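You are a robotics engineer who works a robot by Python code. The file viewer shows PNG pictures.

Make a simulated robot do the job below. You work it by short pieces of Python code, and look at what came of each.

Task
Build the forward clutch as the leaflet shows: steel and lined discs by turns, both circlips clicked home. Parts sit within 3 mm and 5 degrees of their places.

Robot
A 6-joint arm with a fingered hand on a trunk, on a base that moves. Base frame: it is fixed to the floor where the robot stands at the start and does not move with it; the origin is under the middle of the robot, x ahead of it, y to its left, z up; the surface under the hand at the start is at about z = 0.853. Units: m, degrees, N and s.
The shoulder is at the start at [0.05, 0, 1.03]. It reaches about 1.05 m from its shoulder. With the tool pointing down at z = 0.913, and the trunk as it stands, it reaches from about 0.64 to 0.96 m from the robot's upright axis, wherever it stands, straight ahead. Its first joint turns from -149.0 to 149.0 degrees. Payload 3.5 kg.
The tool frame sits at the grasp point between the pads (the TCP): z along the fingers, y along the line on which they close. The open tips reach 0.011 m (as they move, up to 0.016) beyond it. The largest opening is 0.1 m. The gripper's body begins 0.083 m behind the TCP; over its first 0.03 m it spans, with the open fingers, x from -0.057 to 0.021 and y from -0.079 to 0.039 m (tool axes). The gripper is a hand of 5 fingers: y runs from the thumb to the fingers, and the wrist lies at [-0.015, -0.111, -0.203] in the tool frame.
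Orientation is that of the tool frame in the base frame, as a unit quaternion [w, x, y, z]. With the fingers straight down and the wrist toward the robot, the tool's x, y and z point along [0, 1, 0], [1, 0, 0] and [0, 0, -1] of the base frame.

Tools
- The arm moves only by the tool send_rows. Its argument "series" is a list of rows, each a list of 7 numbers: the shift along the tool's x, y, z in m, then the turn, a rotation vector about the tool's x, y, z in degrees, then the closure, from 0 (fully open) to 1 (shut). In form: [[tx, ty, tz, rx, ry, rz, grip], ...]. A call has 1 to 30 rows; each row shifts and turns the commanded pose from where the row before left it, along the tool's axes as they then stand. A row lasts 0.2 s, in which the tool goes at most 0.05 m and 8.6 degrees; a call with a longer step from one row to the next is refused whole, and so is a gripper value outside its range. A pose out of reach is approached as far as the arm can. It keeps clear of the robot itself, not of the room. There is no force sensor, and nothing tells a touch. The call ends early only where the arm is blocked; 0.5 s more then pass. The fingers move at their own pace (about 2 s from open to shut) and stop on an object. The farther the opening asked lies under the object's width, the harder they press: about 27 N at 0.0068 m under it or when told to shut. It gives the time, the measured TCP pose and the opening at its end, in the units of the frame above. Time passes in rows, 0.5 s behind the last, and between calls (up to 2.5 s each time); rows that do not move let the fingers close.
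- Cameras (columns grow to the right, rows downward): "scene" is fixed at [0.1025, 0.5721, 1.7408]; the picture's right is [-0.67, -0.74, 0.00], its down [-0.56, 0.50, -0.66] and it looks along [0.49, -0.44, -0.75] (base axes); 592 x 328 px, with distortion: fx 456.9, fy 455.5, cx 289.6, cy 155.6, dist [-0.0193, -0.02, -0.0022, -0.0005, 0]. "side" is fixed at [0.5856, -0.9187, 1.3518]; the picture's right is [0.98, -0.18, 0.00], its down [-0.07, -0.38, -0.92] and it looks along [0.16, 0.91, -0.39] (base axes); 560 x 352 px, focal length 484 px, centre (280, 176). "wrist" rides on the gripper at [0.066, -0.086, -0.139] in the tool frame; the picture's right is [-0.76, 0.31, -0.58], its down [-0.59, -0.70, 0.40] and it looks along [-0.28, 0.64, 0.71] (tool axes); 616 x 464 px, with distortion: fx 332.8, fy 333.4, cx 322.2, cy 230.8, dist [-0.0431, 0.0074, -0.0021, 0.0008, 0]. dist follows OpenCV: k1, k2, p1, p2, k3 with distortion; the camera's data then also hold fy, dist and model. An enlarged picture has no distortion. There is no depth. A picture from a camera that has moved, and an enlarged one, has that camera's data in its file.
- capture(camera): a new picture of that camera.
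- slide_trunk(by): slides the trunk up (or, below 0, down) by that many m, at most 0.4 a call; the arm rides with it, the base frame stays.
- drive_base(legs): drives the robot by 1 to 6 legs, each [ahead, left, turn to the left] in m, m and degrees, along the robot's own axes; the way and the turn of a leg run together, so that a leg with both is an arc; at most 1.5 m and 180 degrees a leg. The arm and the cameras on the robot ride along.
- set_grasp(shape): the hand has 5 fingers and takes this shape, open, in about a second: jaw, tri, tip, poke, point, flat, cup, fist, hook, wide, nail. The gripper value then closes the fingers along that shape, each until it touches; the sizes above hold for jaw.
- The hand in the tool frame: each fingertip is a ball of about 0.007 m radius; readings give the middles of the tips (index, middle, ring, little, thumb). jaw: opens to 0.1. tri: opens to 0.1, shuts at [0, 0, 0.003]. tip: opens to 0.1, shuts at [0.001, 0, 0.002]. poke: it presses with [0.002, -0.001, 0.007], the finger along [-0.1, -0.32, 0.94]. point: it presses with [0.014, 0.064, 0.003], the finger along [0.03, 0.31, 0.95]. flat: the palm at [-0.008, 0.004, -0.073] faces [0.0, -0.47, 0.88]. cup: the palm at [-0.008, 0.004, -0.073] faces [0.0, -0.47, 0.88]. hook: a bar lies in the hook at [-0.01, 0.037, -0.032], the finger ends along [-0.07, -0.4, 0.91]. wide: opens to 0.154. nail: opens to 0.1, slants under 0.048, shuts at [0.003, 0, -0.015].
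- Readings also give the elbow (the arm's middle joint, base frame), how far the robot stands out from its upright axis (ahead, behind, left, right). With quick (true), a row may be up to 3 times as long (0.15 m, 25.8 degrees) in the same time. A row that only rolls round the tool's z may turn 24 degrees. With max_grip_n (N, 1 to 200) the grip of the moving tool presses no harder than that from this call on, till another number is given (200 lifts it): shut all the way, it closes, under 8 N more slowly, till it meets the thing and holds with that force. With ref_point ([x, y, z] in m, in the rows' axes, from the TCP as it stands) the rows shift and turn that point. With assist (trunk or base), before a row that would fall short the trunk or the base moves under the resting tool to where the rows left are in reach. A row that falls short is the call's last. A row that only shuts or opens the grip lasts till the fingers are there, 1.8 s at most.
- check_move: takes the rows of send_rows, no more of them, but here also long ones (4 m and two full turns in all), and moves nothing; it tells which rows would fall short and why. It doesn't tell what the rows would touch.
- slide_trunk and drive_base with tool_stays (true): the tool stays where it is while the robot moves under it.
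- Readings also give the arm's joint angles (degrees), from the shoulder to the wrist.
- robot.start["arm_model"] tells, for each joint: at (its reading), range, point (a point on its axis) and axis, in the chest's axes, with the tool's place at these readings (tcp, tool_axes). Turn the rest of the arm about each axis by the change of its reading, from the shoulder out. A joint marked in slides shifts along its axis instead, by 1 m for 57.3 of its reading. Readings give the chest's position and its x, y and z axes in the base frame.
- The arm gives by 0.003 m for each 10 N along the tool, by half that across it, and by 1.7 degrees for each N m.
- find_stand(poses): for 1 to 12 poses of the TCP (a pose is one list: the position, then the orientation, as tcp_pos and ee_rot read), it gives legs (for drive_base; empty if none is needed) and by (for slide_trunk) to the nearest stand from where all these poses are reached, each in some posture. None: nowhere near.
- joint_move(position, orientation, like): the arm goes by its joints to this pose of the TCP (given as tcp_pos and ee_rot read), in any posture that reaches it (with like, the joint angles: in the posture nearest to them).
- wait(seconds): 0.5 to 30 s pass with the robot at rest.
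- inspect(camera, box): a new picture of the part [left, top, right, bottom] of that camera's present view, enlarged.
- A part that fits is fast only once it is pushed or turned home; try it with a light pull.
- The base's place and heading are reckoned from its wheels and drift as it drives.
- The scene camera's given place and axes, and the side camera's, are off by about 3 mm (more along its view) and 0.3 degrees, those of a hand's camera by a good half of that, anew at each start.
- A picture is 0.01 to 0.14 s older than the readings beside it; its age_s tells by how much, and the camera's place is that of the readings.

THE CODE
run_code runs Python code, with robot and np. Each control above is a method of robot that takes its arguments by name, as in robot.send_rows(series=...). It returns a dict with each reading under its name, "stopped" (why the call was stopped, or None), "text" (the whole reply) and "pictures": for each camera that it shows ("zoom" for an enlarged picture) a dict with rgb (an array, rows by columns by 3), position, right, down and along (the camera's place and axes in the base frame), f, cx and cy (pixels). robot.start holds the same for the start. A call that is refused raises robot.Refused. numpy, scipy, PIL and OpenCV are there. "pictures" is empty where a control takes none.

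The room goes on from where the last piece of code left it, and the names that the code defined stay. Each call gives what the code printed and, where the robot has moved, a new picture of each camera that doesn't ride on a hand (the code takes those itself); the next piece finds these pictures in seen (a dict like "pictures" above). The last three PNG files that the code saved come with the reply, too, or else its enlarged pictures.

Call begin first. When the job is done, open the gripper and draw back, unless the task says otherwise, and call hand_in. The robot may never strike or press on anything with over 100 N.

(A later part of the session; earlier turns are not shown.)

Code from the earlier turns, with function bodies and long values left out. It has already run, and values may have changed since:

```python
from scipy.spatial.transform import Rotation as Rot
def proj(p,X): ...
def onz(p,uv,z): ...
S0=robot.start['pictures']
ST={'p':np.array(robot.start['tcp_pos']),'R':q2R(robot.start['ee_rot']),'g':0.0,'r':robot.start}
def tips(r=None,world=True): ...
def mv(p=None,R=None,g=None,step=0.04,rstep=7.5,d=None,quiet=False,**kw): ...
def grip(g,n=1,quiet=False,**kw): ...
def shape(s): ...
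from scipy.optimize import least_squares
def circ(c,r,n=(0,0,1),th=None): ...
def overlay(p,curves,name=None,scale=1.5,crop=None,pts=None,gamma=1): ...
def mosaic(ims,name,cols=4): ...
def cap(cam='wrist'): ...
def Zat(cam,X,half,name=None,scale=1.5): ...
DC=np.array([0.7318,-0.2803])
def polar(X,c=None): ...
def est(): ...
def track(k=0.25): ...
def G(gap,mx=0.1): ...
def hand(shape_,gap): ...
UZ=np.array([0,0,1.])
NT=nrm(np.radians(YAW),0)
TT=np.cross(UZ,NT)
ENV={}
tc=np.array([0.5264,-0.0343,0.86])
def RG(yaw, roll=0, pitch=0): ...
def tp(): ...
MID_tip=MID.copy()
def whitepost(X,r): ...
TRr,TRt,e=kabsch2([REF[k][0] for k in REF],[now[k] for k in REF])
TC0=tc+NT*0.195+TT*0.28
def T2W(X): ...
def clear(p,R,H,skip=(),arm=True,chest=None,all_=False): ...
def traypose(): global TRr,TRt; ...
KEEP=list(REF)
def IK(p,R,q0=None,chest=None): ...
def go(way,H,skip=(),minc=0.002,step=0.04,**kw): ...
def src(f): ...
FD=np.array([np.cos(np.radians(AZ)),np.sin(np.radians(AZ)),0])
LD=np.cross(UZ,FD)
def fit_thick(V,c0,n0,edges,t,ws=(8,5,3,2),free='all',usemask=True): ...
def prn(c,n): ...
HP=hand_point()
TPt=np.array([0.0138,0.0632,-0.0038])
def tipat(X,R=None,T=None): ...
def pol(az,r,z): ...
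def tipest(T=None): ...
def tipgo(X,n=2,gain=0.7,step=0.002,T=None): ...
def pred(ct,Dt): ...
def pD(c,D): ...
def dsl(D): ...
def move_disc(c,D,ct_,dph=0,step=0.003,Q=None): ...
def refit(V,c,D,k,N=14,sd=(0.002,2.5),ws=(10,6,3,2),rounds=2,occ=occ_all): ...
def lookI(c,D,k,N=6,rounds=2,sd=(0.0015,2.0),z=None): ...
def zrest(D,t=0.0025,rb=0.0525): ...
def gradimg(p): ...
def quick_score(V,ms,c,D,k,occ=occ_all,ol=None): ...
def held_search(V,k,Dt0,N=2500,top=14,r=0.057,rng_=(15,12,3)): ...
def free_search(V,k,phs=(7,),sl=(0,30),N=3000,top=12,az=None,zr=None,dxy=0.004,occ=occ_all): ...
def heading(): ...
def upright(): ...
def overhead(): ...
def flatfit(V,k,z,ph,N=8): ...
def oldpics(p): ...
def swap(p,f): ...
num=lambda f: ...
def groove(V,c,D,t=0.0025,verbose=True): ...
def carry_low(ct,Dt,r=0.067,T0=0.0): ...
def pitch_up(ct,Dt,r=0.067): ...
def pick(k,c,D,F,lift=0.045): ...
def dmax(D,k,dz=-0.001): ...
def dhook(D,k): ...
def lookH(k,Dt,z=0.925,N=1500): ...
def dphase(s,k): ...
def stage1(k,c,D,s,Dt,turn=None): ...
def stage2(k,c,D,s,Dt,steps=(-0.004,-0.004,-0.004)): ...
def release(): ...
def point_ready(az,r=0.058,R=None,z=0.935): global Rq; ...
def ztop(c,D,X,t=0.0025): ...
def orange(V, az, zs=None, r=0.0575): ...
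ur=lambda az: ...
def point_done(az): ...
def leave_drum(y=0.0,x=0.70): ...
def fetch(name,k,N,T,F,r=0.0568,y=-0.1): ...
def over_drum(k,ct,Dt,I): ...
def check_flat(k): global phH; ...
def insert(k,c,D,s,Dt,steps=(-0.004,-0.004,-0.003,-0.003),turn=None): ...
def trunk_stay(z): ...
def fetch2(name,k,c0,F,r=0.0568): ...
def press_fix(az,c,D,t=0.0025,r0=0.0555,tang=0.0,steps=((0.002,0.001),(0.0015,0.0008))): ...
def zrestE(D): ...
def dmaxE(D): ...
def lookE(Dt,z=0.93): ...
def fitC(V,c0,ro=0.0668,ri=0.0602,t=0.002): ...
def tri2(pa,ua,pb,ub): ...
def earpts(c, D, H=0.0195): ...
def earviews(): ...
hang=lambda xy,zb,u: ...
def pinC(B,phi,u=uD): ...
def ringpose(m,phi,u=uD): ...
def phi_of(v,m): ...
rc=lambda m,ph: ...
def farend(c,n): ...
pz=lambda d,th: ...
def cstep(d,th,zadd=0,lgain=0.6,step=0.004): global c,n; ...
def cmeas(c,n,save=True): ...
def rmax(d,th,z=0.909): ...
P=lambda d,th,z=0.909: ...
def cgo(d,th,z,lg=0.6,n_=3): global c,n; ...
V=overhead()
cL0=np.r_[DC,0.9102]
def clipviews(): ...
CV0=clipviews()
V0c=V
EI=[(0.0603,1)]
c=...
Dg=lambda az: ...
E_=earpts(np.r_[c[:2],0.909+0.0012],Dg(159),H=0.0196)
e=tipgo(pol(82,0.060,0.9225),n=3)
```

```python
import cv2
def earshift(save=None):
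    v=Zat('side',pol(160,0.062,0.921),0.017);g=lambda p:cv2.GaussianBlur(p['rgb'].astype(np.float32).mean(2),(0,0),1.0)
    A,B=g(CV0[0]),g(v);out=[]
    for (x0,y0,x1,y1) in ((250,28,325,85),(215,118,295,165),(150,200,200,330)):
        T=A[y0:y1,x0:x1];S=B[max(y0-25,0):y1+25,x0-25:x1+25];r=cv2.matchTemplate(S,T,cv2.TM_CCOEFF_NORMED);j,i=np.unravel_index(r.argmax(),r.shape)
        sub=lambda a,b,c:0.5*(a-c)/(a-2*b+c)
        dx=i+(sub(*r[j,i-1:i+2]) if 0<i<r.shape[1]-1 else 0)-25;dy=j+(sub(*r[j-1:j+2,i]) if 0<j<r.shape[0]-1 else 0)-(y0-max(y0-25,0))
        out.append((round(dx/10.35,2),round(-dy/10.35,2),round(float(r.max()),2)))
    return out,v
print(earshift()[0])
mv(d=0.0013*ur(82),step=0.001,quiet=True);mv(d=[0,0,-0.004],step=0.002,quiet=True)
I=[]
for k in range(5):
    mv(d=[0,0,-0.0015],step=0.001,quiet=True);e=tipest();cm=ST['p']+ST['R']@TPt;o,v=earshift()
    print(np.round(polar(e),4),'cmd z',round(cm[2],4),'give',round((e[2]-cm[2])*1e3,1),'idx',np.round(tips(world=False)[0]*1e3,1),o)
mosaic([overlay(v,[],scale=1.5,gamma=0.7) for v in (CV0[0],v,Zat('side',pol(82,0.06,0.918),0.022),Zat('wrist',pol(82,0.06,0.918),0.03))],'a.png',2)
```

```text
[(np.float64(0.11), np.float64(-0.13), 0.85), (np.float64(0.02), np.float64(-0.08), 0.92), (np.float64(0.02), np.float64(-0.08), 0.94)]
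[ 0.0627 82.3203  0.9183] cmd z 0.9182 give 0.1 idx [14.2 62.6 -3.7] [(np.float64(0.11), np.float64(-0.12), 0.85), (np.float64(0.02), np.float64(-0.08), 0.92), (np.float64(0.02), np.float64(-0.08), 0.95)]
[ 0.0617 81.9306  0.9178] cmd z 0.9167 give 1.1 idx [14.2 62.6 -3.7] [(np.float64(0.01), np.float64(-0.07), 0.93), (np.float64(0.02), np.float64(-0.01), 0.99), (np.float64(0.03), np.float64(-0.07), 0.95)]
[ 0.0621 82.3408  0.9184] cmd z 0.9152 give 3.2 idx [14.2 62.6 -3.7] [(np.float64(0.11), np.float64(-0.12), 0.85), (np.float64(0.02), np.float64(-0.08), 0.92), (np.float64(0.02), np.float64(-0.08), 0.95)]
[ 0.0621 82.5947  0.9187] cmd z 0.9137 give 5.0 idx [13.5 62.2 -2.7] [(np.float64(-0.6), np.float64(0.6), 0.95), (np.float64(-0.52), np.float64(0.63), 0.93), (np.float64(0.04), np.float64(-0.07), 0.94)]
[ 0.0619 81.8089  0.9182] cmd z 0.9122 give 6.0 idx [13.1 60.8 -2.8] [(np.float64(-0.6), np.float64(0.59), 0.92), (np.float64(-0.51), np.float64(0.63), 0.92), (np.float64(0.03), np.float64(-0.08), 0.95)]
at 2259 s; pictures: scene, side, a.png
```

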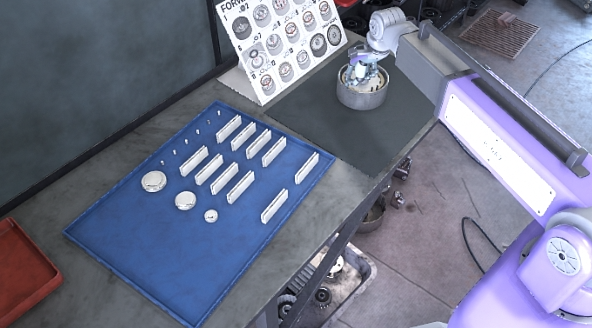

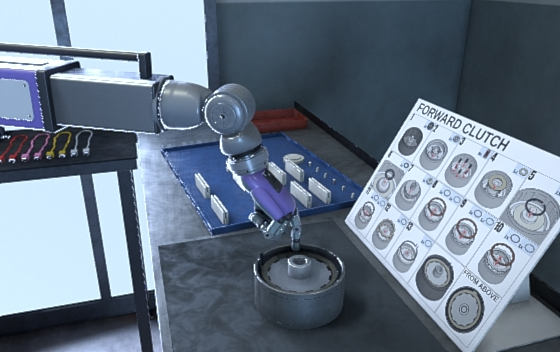

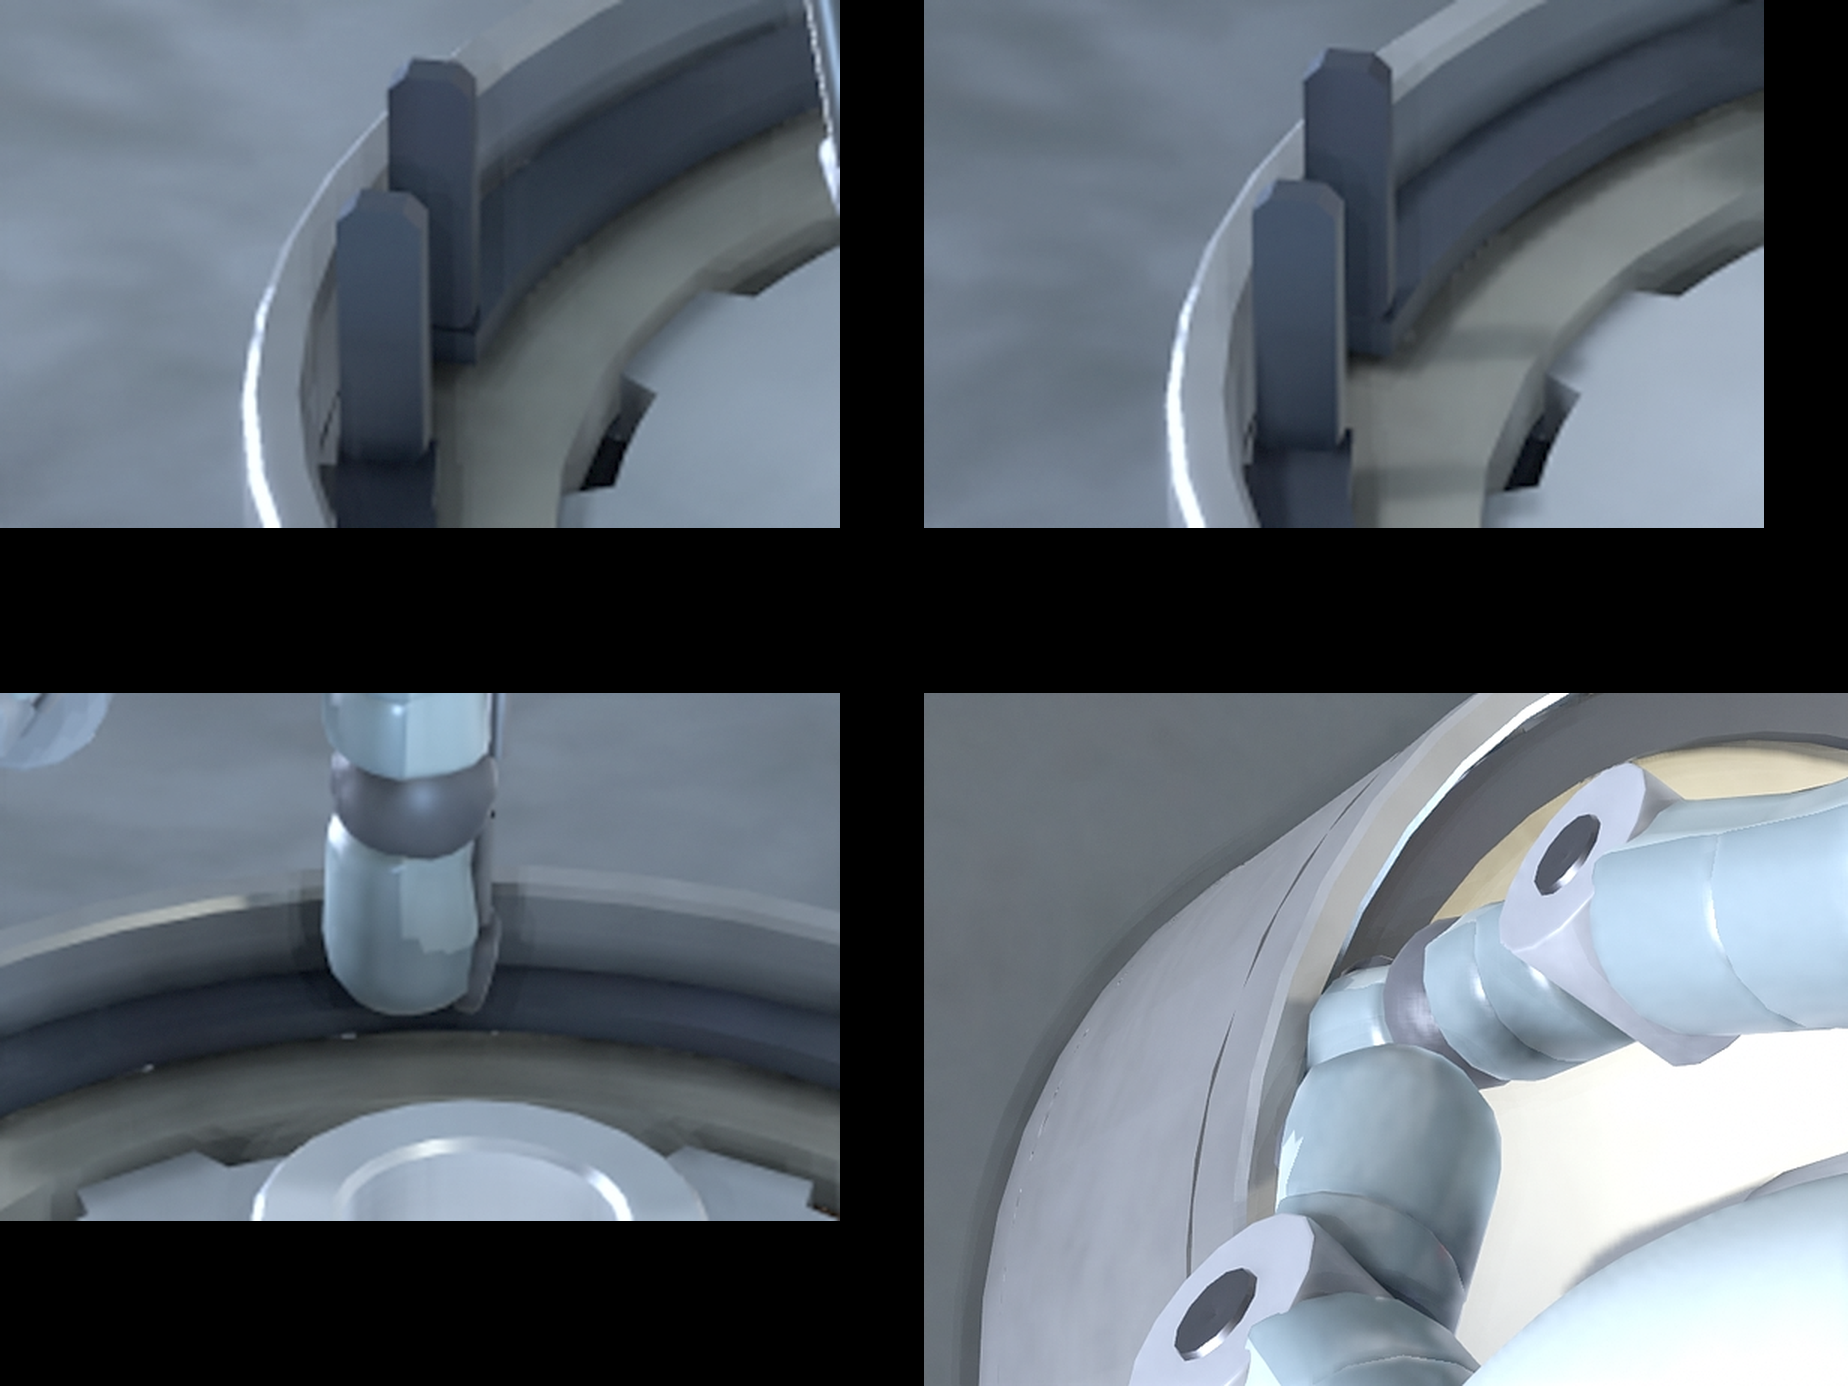

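```python
mv(d=[0,0,0.006],step=0.002,quiet=True);print(earshift()[0])
point_done(82);V=overhead();print(earshift()[0]);CV1=clipviews()
for VV in ([V[1]],[V[0],V[2]],V):
    c,n,s=fit_thick(VV,cL0+[0,0,0.0008],UZ,EI,0.0024,ws=(5,3,2));prn(c,n);print(s)
def shift2(A_,B_,box,k=25):
    g=lambda p:cv2.GaussianBlur(p['rgb'].astype(np.float32).mean(2),(0,0),1.0);A,B=g(A_),g(B_);x0,y0,x1,y1=box
    r=cv2.matchTemplate(B[y0-k:y1+k,x0-k:x1+k],A[y0:y1,x0:x1],cv2.TM_CCOEFF_NORMED);j,i=np.unravel_index(r.argmax(),r.shape);sub=lambda a,b,c:0.5*(a-c)/(a-2*b+c)
    return np.array([i+sub(*r[j,i-1:i+2])-k,j+sub(*r[j-1:j+2,i])-k]),r.max()
s1=shift2(CV0[0],CV1[0],(250,28,325,85));s2=shift2(CV0[1],CV1[1],(245,125,292,175));print(s1,s2)
X=pol(154,0.063,0.929);J=np.vstack([np.array([(proj(v,X+1e-3*e_)[0]-proj(v,X)[0]) for e_ in (FD,LD,UZ)]).T for v in CV0[:2]])
print('ear shift s,l,z mm',np.linalg.lstsq(J,np.r_[s1[0],s2[0]],rcond=None)[0].round(2))
mosaic([overlay(v,[],scale=1.5,gamma=0.7) for v in (CV0[1],CV1[1],V0c[1],V[1])],'a.png',2)
```

```text
[(np.float64(-0.49), np.float64(0.49), 0.82), (np.float64(-0.47), np.float64(0.57), 0.87), (np.float64(0.03), np.float64(-0.09), 0.94)]
path clearance (0.0389, 'wall', (-9, 18, 3), array([ 0.715, -0.345,  0.975])) IK bad [] 0 end q [ 29.2  91.4   0.   14.2   5.  -77.2 -19.7]
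rim fix [ 0.1  0.2 -1. ] 268 [(np.float64(-0.47), np.float64(0.55), 0.91), (np.float64(-0.5), np.float64(0.61), 0.87), (np.float64(-0.01), np.float64(-0.02), 0.99)]
ring s,l,z [ -0.1  -0.  911.4] slope -0.4 side tilt 0.3
132.62146624230337
ring s,l,z [  0.3  -0.2 911.4] slope 0.2 side tilt -0.0
135.94482295867638
ring s,l,z [  0.2  -0.1 911.4] slope 0.2 side tilt 0.1
269.3778683805489
(array([-4.8933, -5.7235]), np.float32(0.9148076)) (array([-0.3047,  1.059 ]), np.float32(0.99737734))
ear shift s,l,z mm [-0.62  0.4   0.34]
at 2268 s; pictures: scene, side, a.png
```

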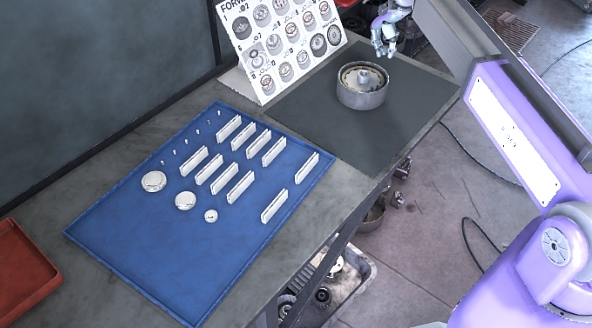

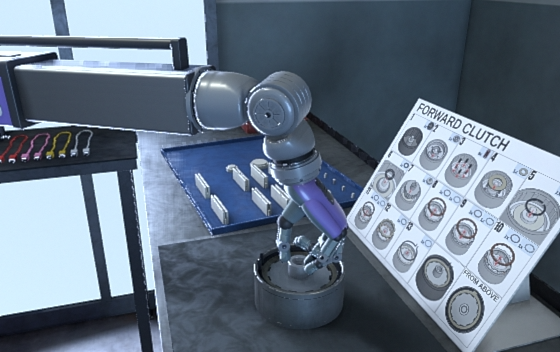

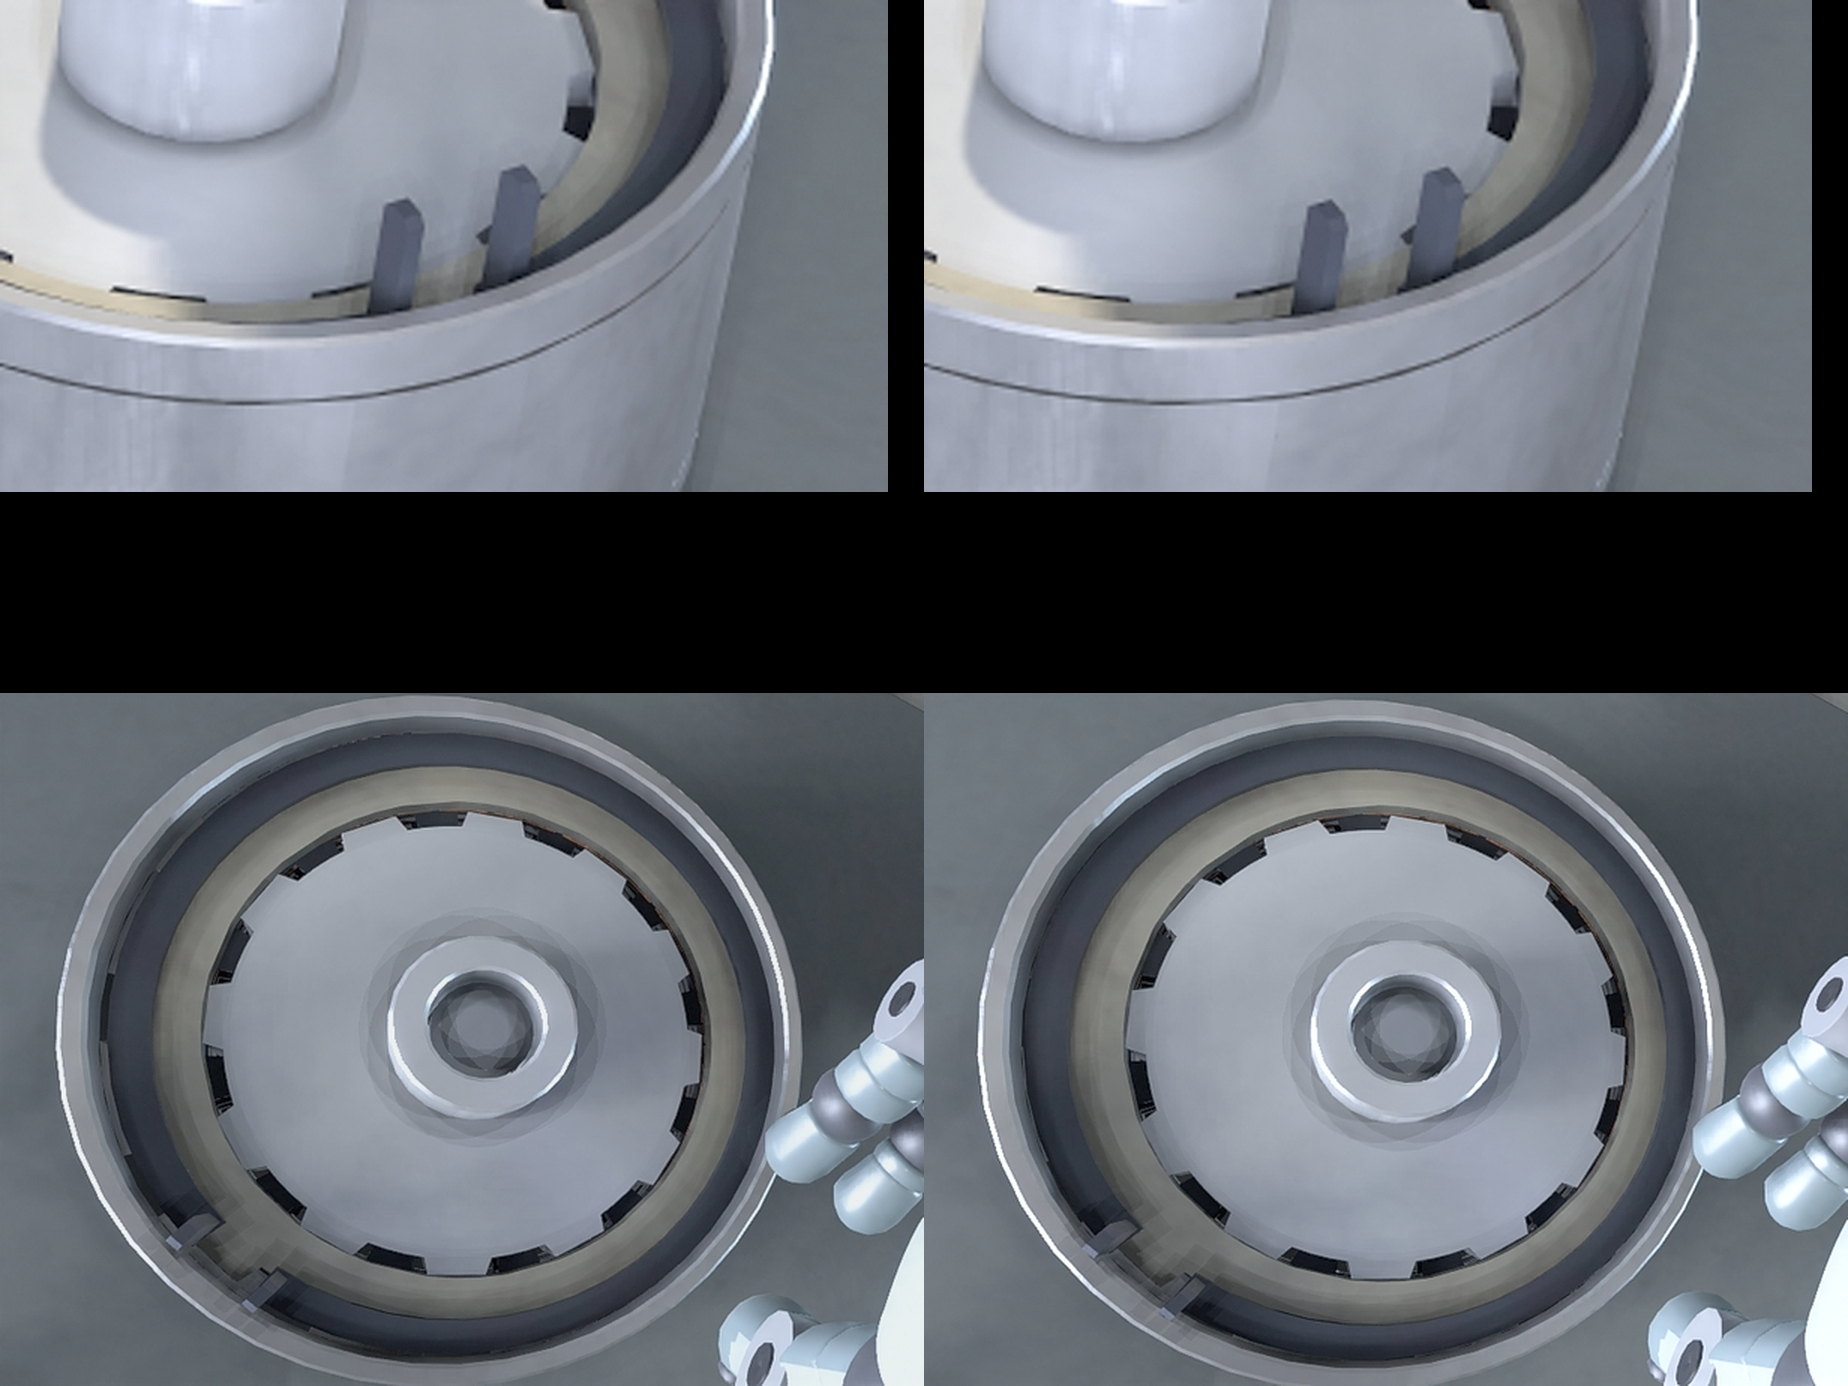

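```python
mv(np.r_[ST['p'][:2],1.03],quiet=True);shape('tip');grip(G(0.032),2,quiet=True,max_grip_n=200);tp()
azG=161.3;Rp=RG(azG-270,15,0);eT=pol(azG,0.0627,0.9302)
Hto=hand('tip',0.032)
go([(np.r_[(eT-Rp@MID_tip)[:2],1.02],Rp),(eT+0.012*UZ-Rp@MID_tip,Rp)],Hto,minc=0.004,step=0.025);track()
mv(eT-0.0008*UZ-Rp@MID_tip,Rp,step=0.004,quiet=True);est();print(polar(ST['ep']+ST['eR']@MID_tip))
b=Zat('wrist',eT,0.025);a=Zat('side',eT-0.005*UZ,0.02)
mosaic([overlay(v,[],scale=1.5,gamma=0.7) for v in (b,a)],'a.png',2)
```

```text
2272.4 gap 0.0277 idx [ 0.4 10.8  2.1] thumb [  1.2 -13.1   0.1] mid [ -8.  -11.7 -33.1]
path clearance (0.0154, 'wall', (0, -23, 3), array([ 0.671, -0.26 ,  0.945])) IK bad [] 0 end q [ 12.6  85.3   0.    7.4 -39.4 -78.2 107. ]
[  0.0632 161.6836   0.9284]
at 2279 s; pictures: scene, side, a.png
```

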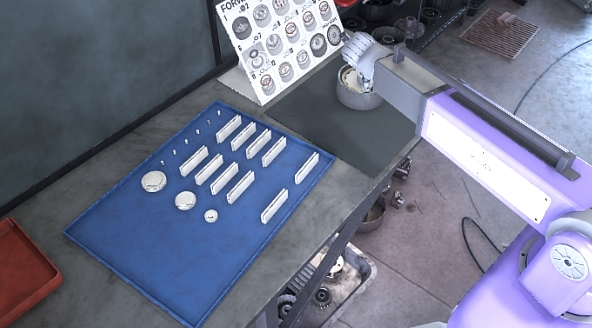

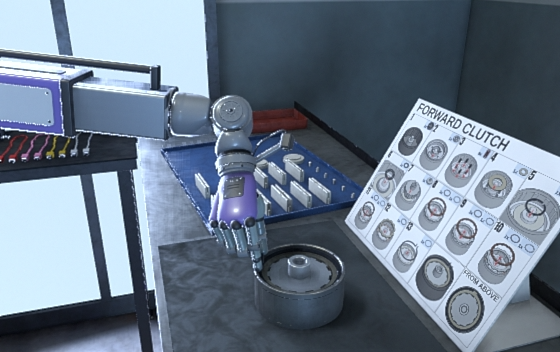

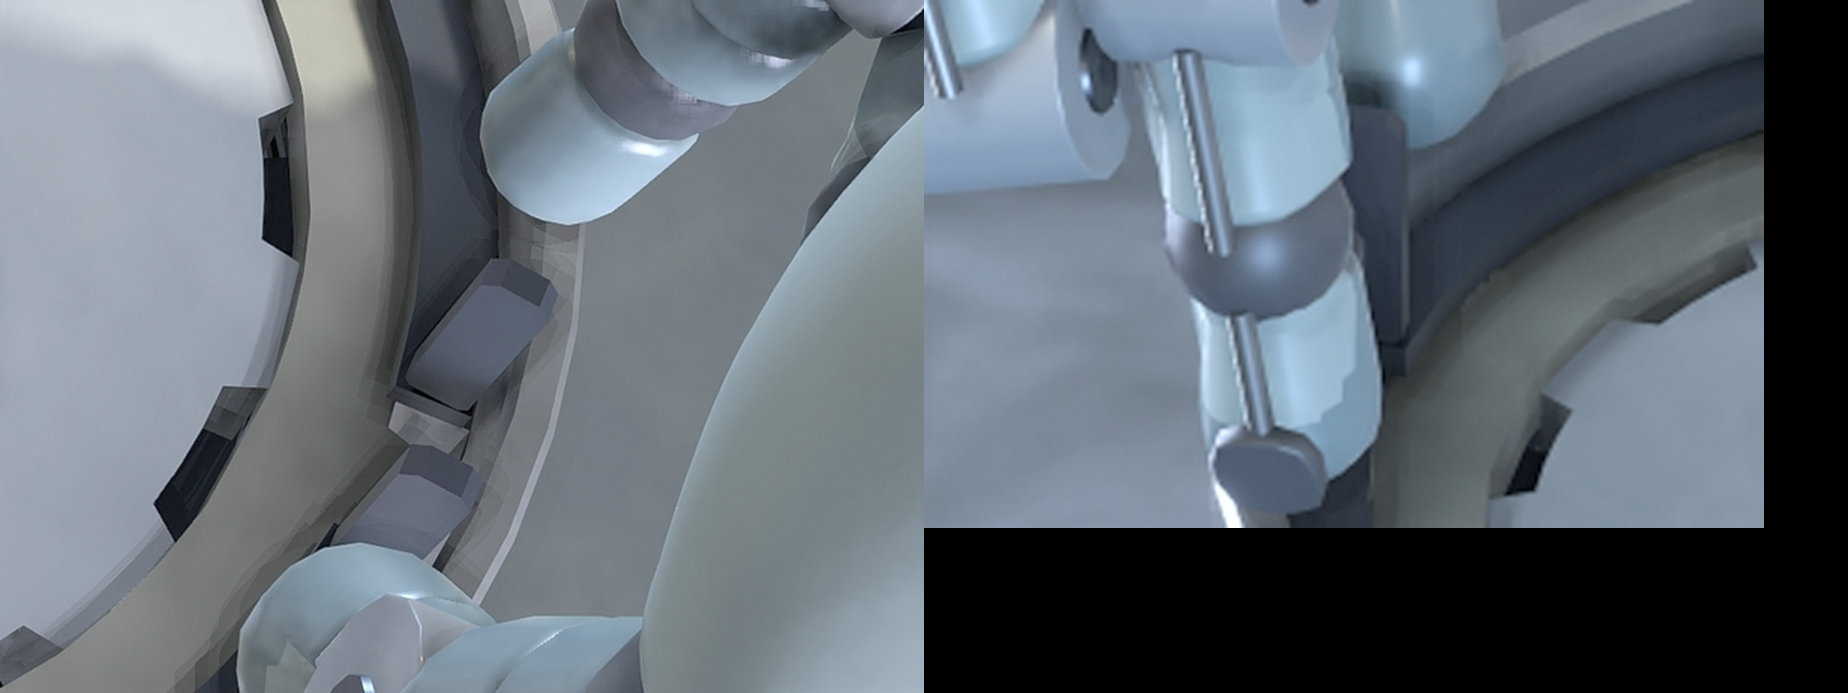

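```python
grip(G(0.021),2,quiet=True,max_grip_n=3);grip(1,5,quiet=True,max_grip_n=3);tp()
view=lambda:Zat('side',pol(150,0.058,0.917),0.017)
A_=view();b0=Zat('wrist',eT,0.025);est();z0=ST['ep'][2]
mv(d=[0,0,0.003],step=0.001,quiet=True);tp();est();print('hand rose',round((ST['ep'][2]-z0)*1e3,1))
B_=view();b1=Zat('wrist',eT,0.025)
grip(G(0.03),3,quiet=True,max_grip_n=200);mv(d=[0,0,0.03],step=0.008,quiet=True)
mosaic([overlay(v,[],scale=1.5,gamma=0.7) for v in (A_,B_,b0,b1)],'a.png',2)
mv(np.r_[ST['p'][:2],1.03],quiet=True);shape('tri');grip(G(0.022),2,quiet=True,max_grip_n=200)
V=overhead();CV2=clipviews();print(shift2(CV1[0],CV2[0],(250,28,325,85)),shift2(CV1[1],CV2[1],(245,125,292,175)))
```

```text
2282.3 gap 0.0217 idx [ 1.  13.9  3.4] thumb [ -0.2 -16.7   3.5] mid [ -9.2 -13.9 -40.1]
2283.1 gap 0.0215 idx [ 1.  13.9  3.4] thumb [ -0.2 -16.7   3.5] mid [ -9.2 -13.9 -40.1]
hand rose 3.1
path clearance (0.0387, 'wall', (-9, 17, 4), array([ 0.715, -0.345,  0.975])) IK bad [] 0 end q [ 29.2  91.4   0.   14.2   5.  -77.2 -19.7]
rim fix [-0.1  0.1 -0.5] 271 (array([-0.8304, -0.4882]), np.float32(0.90377665)) (array([ 0.0561, -0.0127]), np.float32(0.99909216))
at 2295 s; pictures: scene, side, a.png
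```

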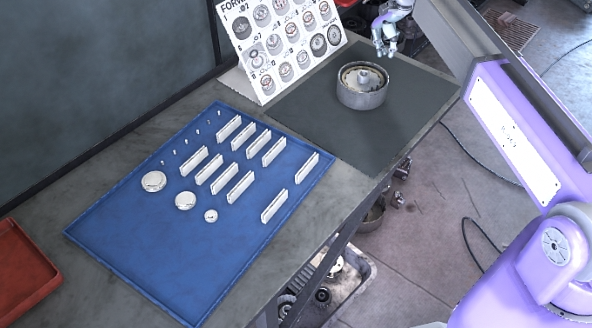

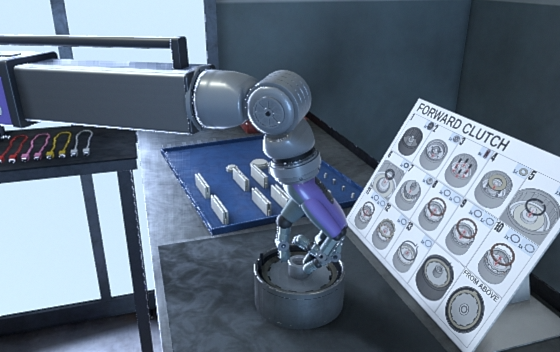

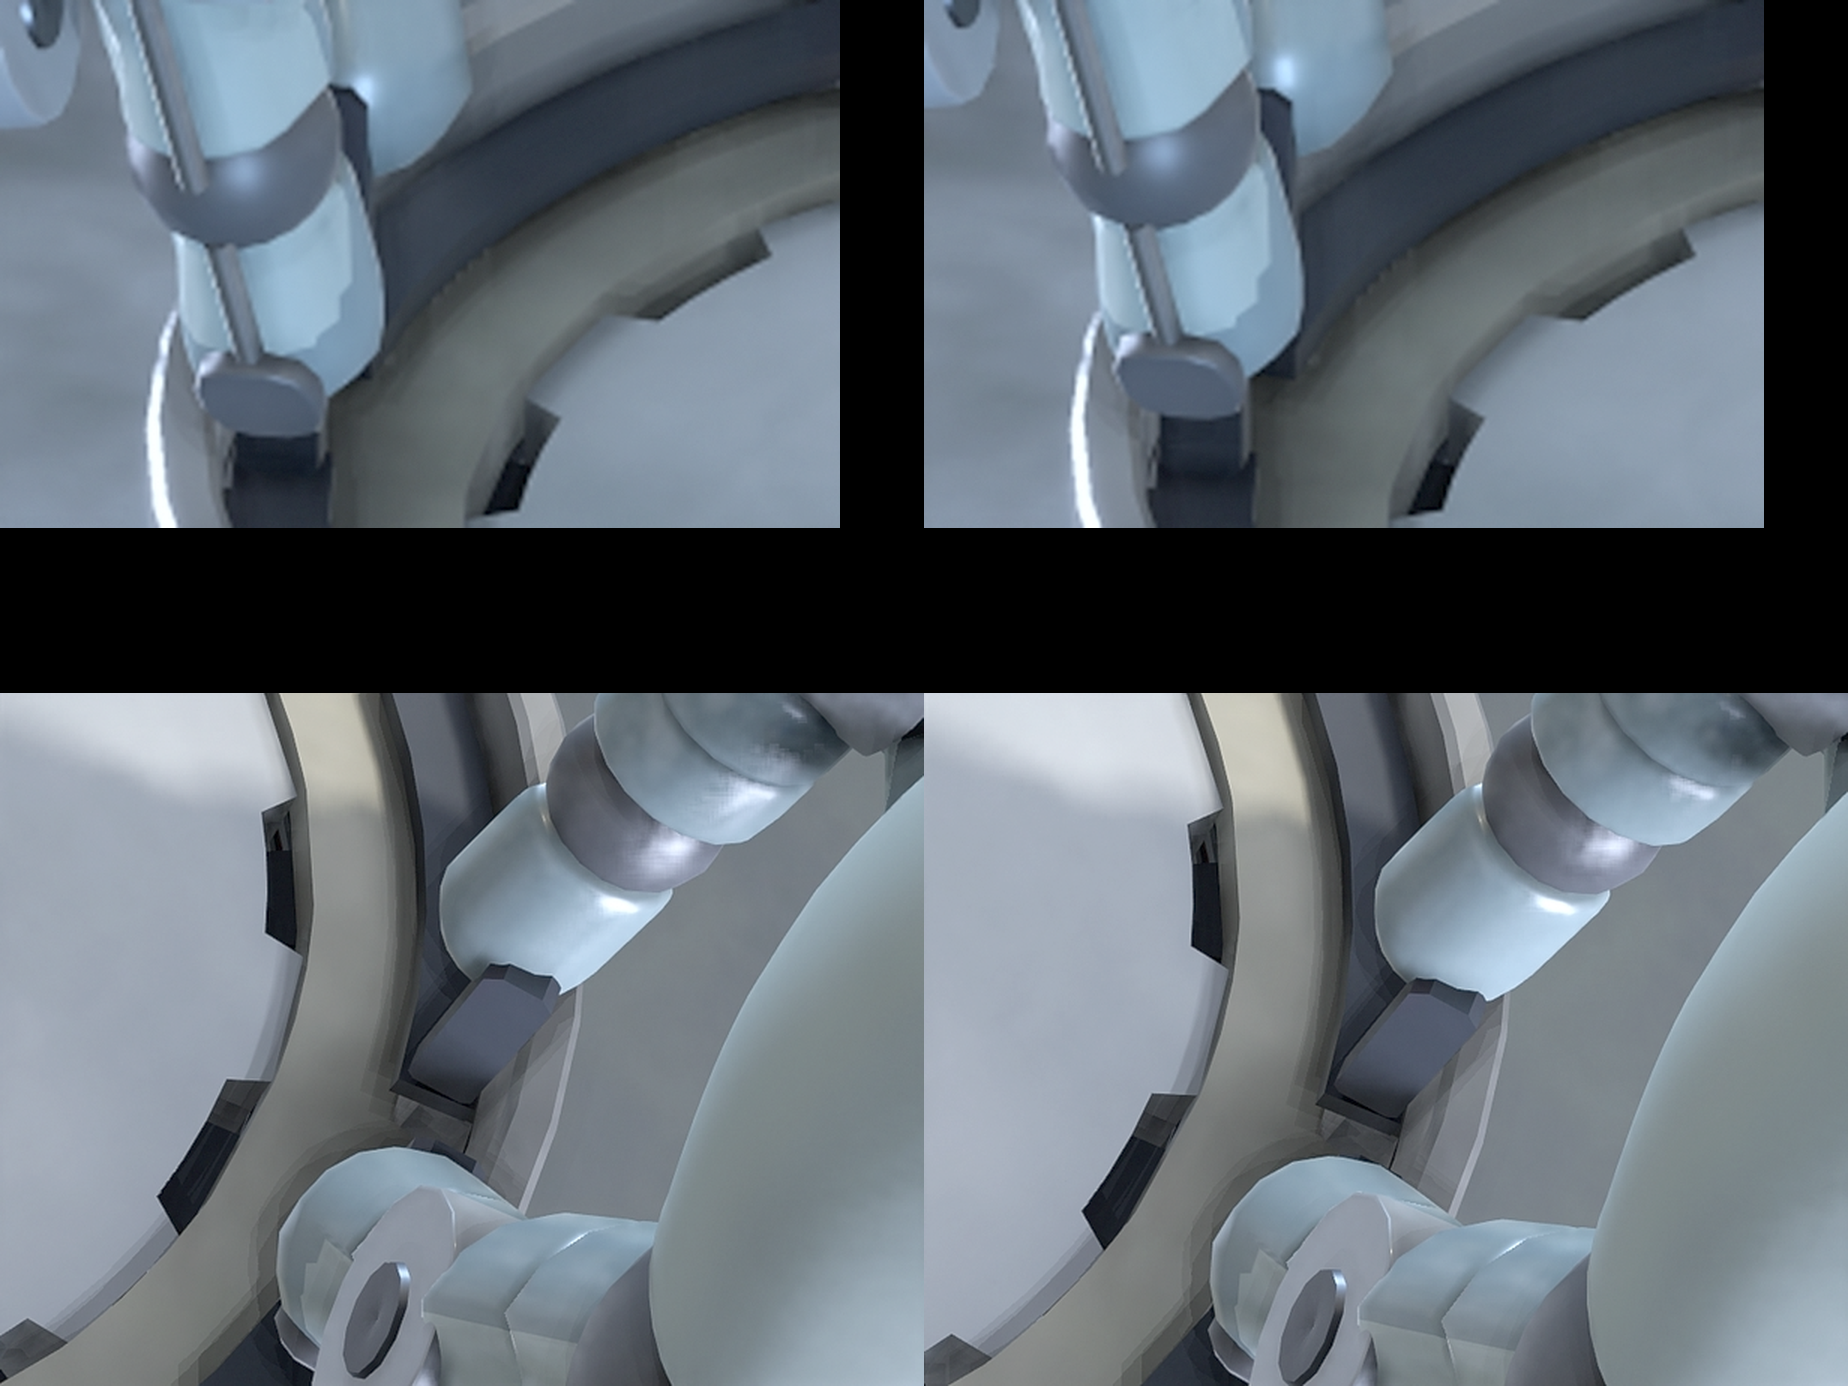

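```python
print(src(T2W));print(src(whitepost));print(KEEP,tc,NT,TT,TC0)
mv(np.array([0.70,-0.36,1.05]),RG(-20,0,0),quiet=True);robot.wait(seconds=0.5)
traypose()
cs=[tc,tc+NT*0.39,tc+NT*0.39+TT*0.56,tc+TT*0.56]
print([np.round(c_,3) for c_ in cs],[np.round(T2W(c_),3) for c_ in cs])
def rect(f): 
    P_=[np.r_[f(c_)[:2],0.8677] for c_ in cs];return np.vstack([np.linspace(P_[i],P_[(i+1)%4],60) for i in range(4)])
sc0=cap('scene');sd0=cap('side')
mosaic([overlay(v,[rect(lambda x:x),rect(T2W)],scale=1.55) for v in (sc0,S0['scene'],sd0,S0['side'])],'a.png',2)
```

```text
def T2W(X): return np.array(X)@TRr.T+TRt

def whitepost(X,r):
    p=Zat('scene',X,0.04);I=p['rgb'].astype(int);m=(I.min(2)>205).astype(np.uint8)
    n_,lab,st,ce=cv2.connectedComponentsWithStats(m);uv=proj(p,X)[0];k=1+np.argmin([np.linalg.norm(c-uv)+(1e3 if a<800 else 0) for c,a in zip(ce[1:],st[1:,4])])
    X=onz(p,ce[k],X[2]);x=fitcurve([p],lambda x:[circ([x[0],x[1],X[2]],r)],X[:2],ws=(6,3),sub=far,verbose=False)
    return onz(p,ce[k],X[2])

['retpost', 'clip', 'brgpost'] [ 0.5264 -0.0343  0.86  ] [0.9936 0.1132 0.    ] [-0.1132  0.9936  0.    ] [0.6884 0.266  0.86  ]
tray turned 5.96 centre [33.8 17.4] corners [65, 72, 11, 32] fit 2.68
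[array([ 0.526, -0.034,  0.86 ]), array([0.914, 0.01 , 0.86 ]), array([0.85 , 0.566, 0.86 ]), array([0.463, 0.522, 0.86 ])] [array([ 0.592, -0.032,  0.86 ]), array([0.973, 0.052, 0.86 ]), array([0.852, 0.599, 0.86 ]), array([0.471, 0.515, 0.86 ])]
at 2297 s; pictures: scene, side, a.png
```

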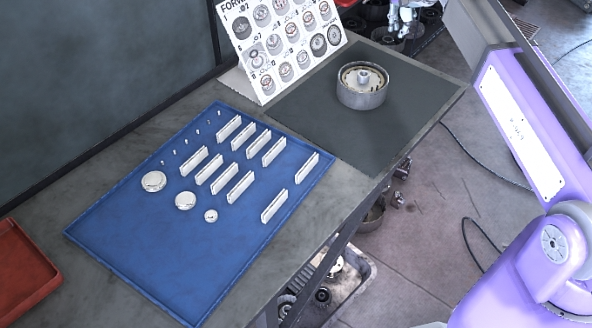

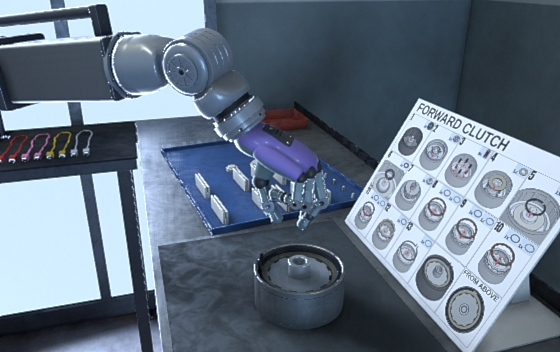

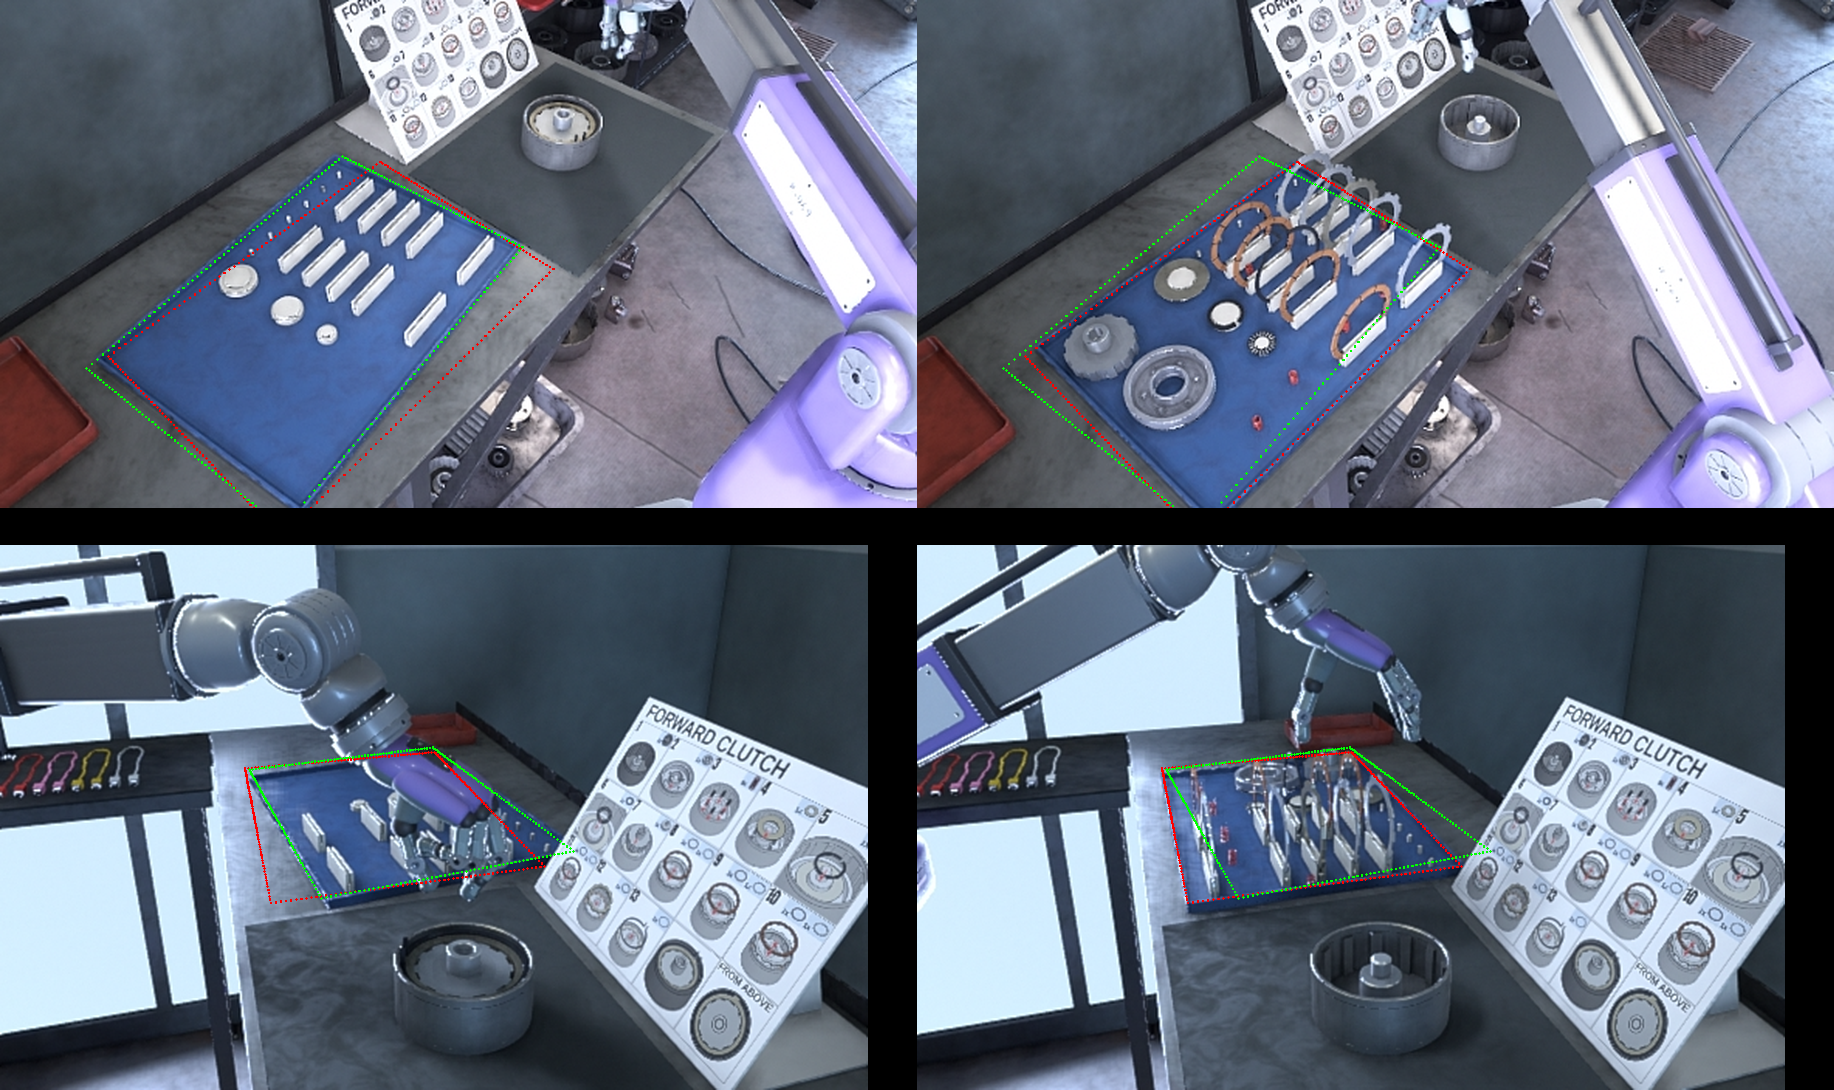

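```python
def bluemask(p):
    I=p['rgb'].astype(float);m=((I[...,2]>I[...,0]*1.55)&(I[...,2]>I[...,1]*1.2)&(I[...,2]>50)).astype(np.uint8)
    m=cv2.morphologyEx(m,cv2.MORPH_OPEN,np.ones((2,2),np.uint8))
    roi=np.zeros_like(m);Q=np.array([[0.43,-0.06,0.86],[1.02,-0.03,0.86],[0.9,0.63,0.86],[0.43,0.57,0.86]]);cv2.fillConvexPoly(roi,proj(p,Q).astype(np.int32),1);m&=roi
    n_,lab,st,_=cv2.connectedComponentsWithStats(m);m=np.isin(lab,[k for k in range(1,n_) if st[k,4]>25]);yy,xx=np.nonzero(m);return cv2.convexHull(np.c_[xx,yy].astype(np.int32))[:,0].astype(float),m
def hullpts(p):
    h,m=bluemask(p);Q=np.vstack([np.linspace(h[i],h[(i+1)%len(h)],max(2,int(np.linalg.norm(h[i]-h[(i+1)%len(h)])/2)),endpoint=False) for i in range(len(h))]);Q=Q[Q[:,1]<324]
    return np.array([onz(p,q,0.862) for q in Q])[:,:2]
from scipy.spatial import cKDTree
H0=hullpts(S0['scene']);kd0=cKDTree(np.vstack([np.linspace(H0[i],H0[i+1],6) for i in range(len(H0)-1) if np.linalg.norm(H0[i]-H0[i+1])<0.02]))
CT=(tc+NT*0.195+TT*0.27)[:2]
def tray2(x0=(0,0,0),upd=True):
    global TRr,TRt
    p=cap('scene');H1=hullpts(p);R2=lambda a:Rot.from_euler('z',a,degrees=True).as_matrix()[:2,:2]
    f=lambda x:kd0.query((H1-CT-x[:2]*1e-3)@R2(x[2])+CT)[0]*1e3
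    x=min([least_squares(f,np.array(s_,float),loss='cauchy',f_scale=2,diff_step=None,x_scale=[1,1,0.2]) for s_ in (x0,(35,15,7),(15,8,3),(0.1,0.1,0.1))],key=lambda r:r.cost).x
    if upd: TRr=Rot.from_euler('z',x[2],degrees=True).as_matrix();TRt=np.r_[CT+x[:2]*1e-3,0]-TRr@np.r_[CT,0]
    print('tray centre shift',x[:2].round(1),'turn',x[2].round(2),'median resid',np.median(f(x)).round(1),'corners',[int(1000*np.linalg.norm(T2W(c_)-c_)) for c_ in cs]);return x,p
xT,p=tray2()
gx,gy=np.meshgrid(np.arange(0,0.2,0.001),np.arange(0,0.3,0.001));GP=tc+gx.reshape(-1,1)*NT+gy.reshape(-1,1)*TT;GP[:,2]=0.862
for k in ('rackS1','rackS2','rackL1','rimF','rimR'):
    i=ENV[k](GP)<=0.0005
    if i.any(): print(k,'n',gx.ravel()[i].min(),gx.ravel()[i].max(),'t',gy.ravel()[i].min(),gy.ravel()[i].max())
Xc=T2W(tc+0.04*NT+0.06*TT)
mosaic([overlay(v,[rect(T2W)],scale=1.5) for v in (Zat('scene',Xc,0.08),Zat('side',Xc,0.06))]+[overlay(p,[rect(T2W),np.c_[H0,np.full(len(H0),0.862)]],scale=1.5)],'a.png',2)
```

```text
tray centre shift [38.8 14.5] turn 7.22 median resid 0.8 corners [76, 81, 32, 17]
rackS1 n 0.032 0.043000000000000003 t 0.028 0.122
rackS2 n 0.132 0.14300000000000002 t 0.028 0.122
rackL1 n 0.032 0.043000000000000003 t 0.17 0.264
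rimF n 0.0 0.002 t 0.0 0.299
rimR n 0.0 0.199 t 0.002 0.004
at 2297 s; pictures: a.png
```

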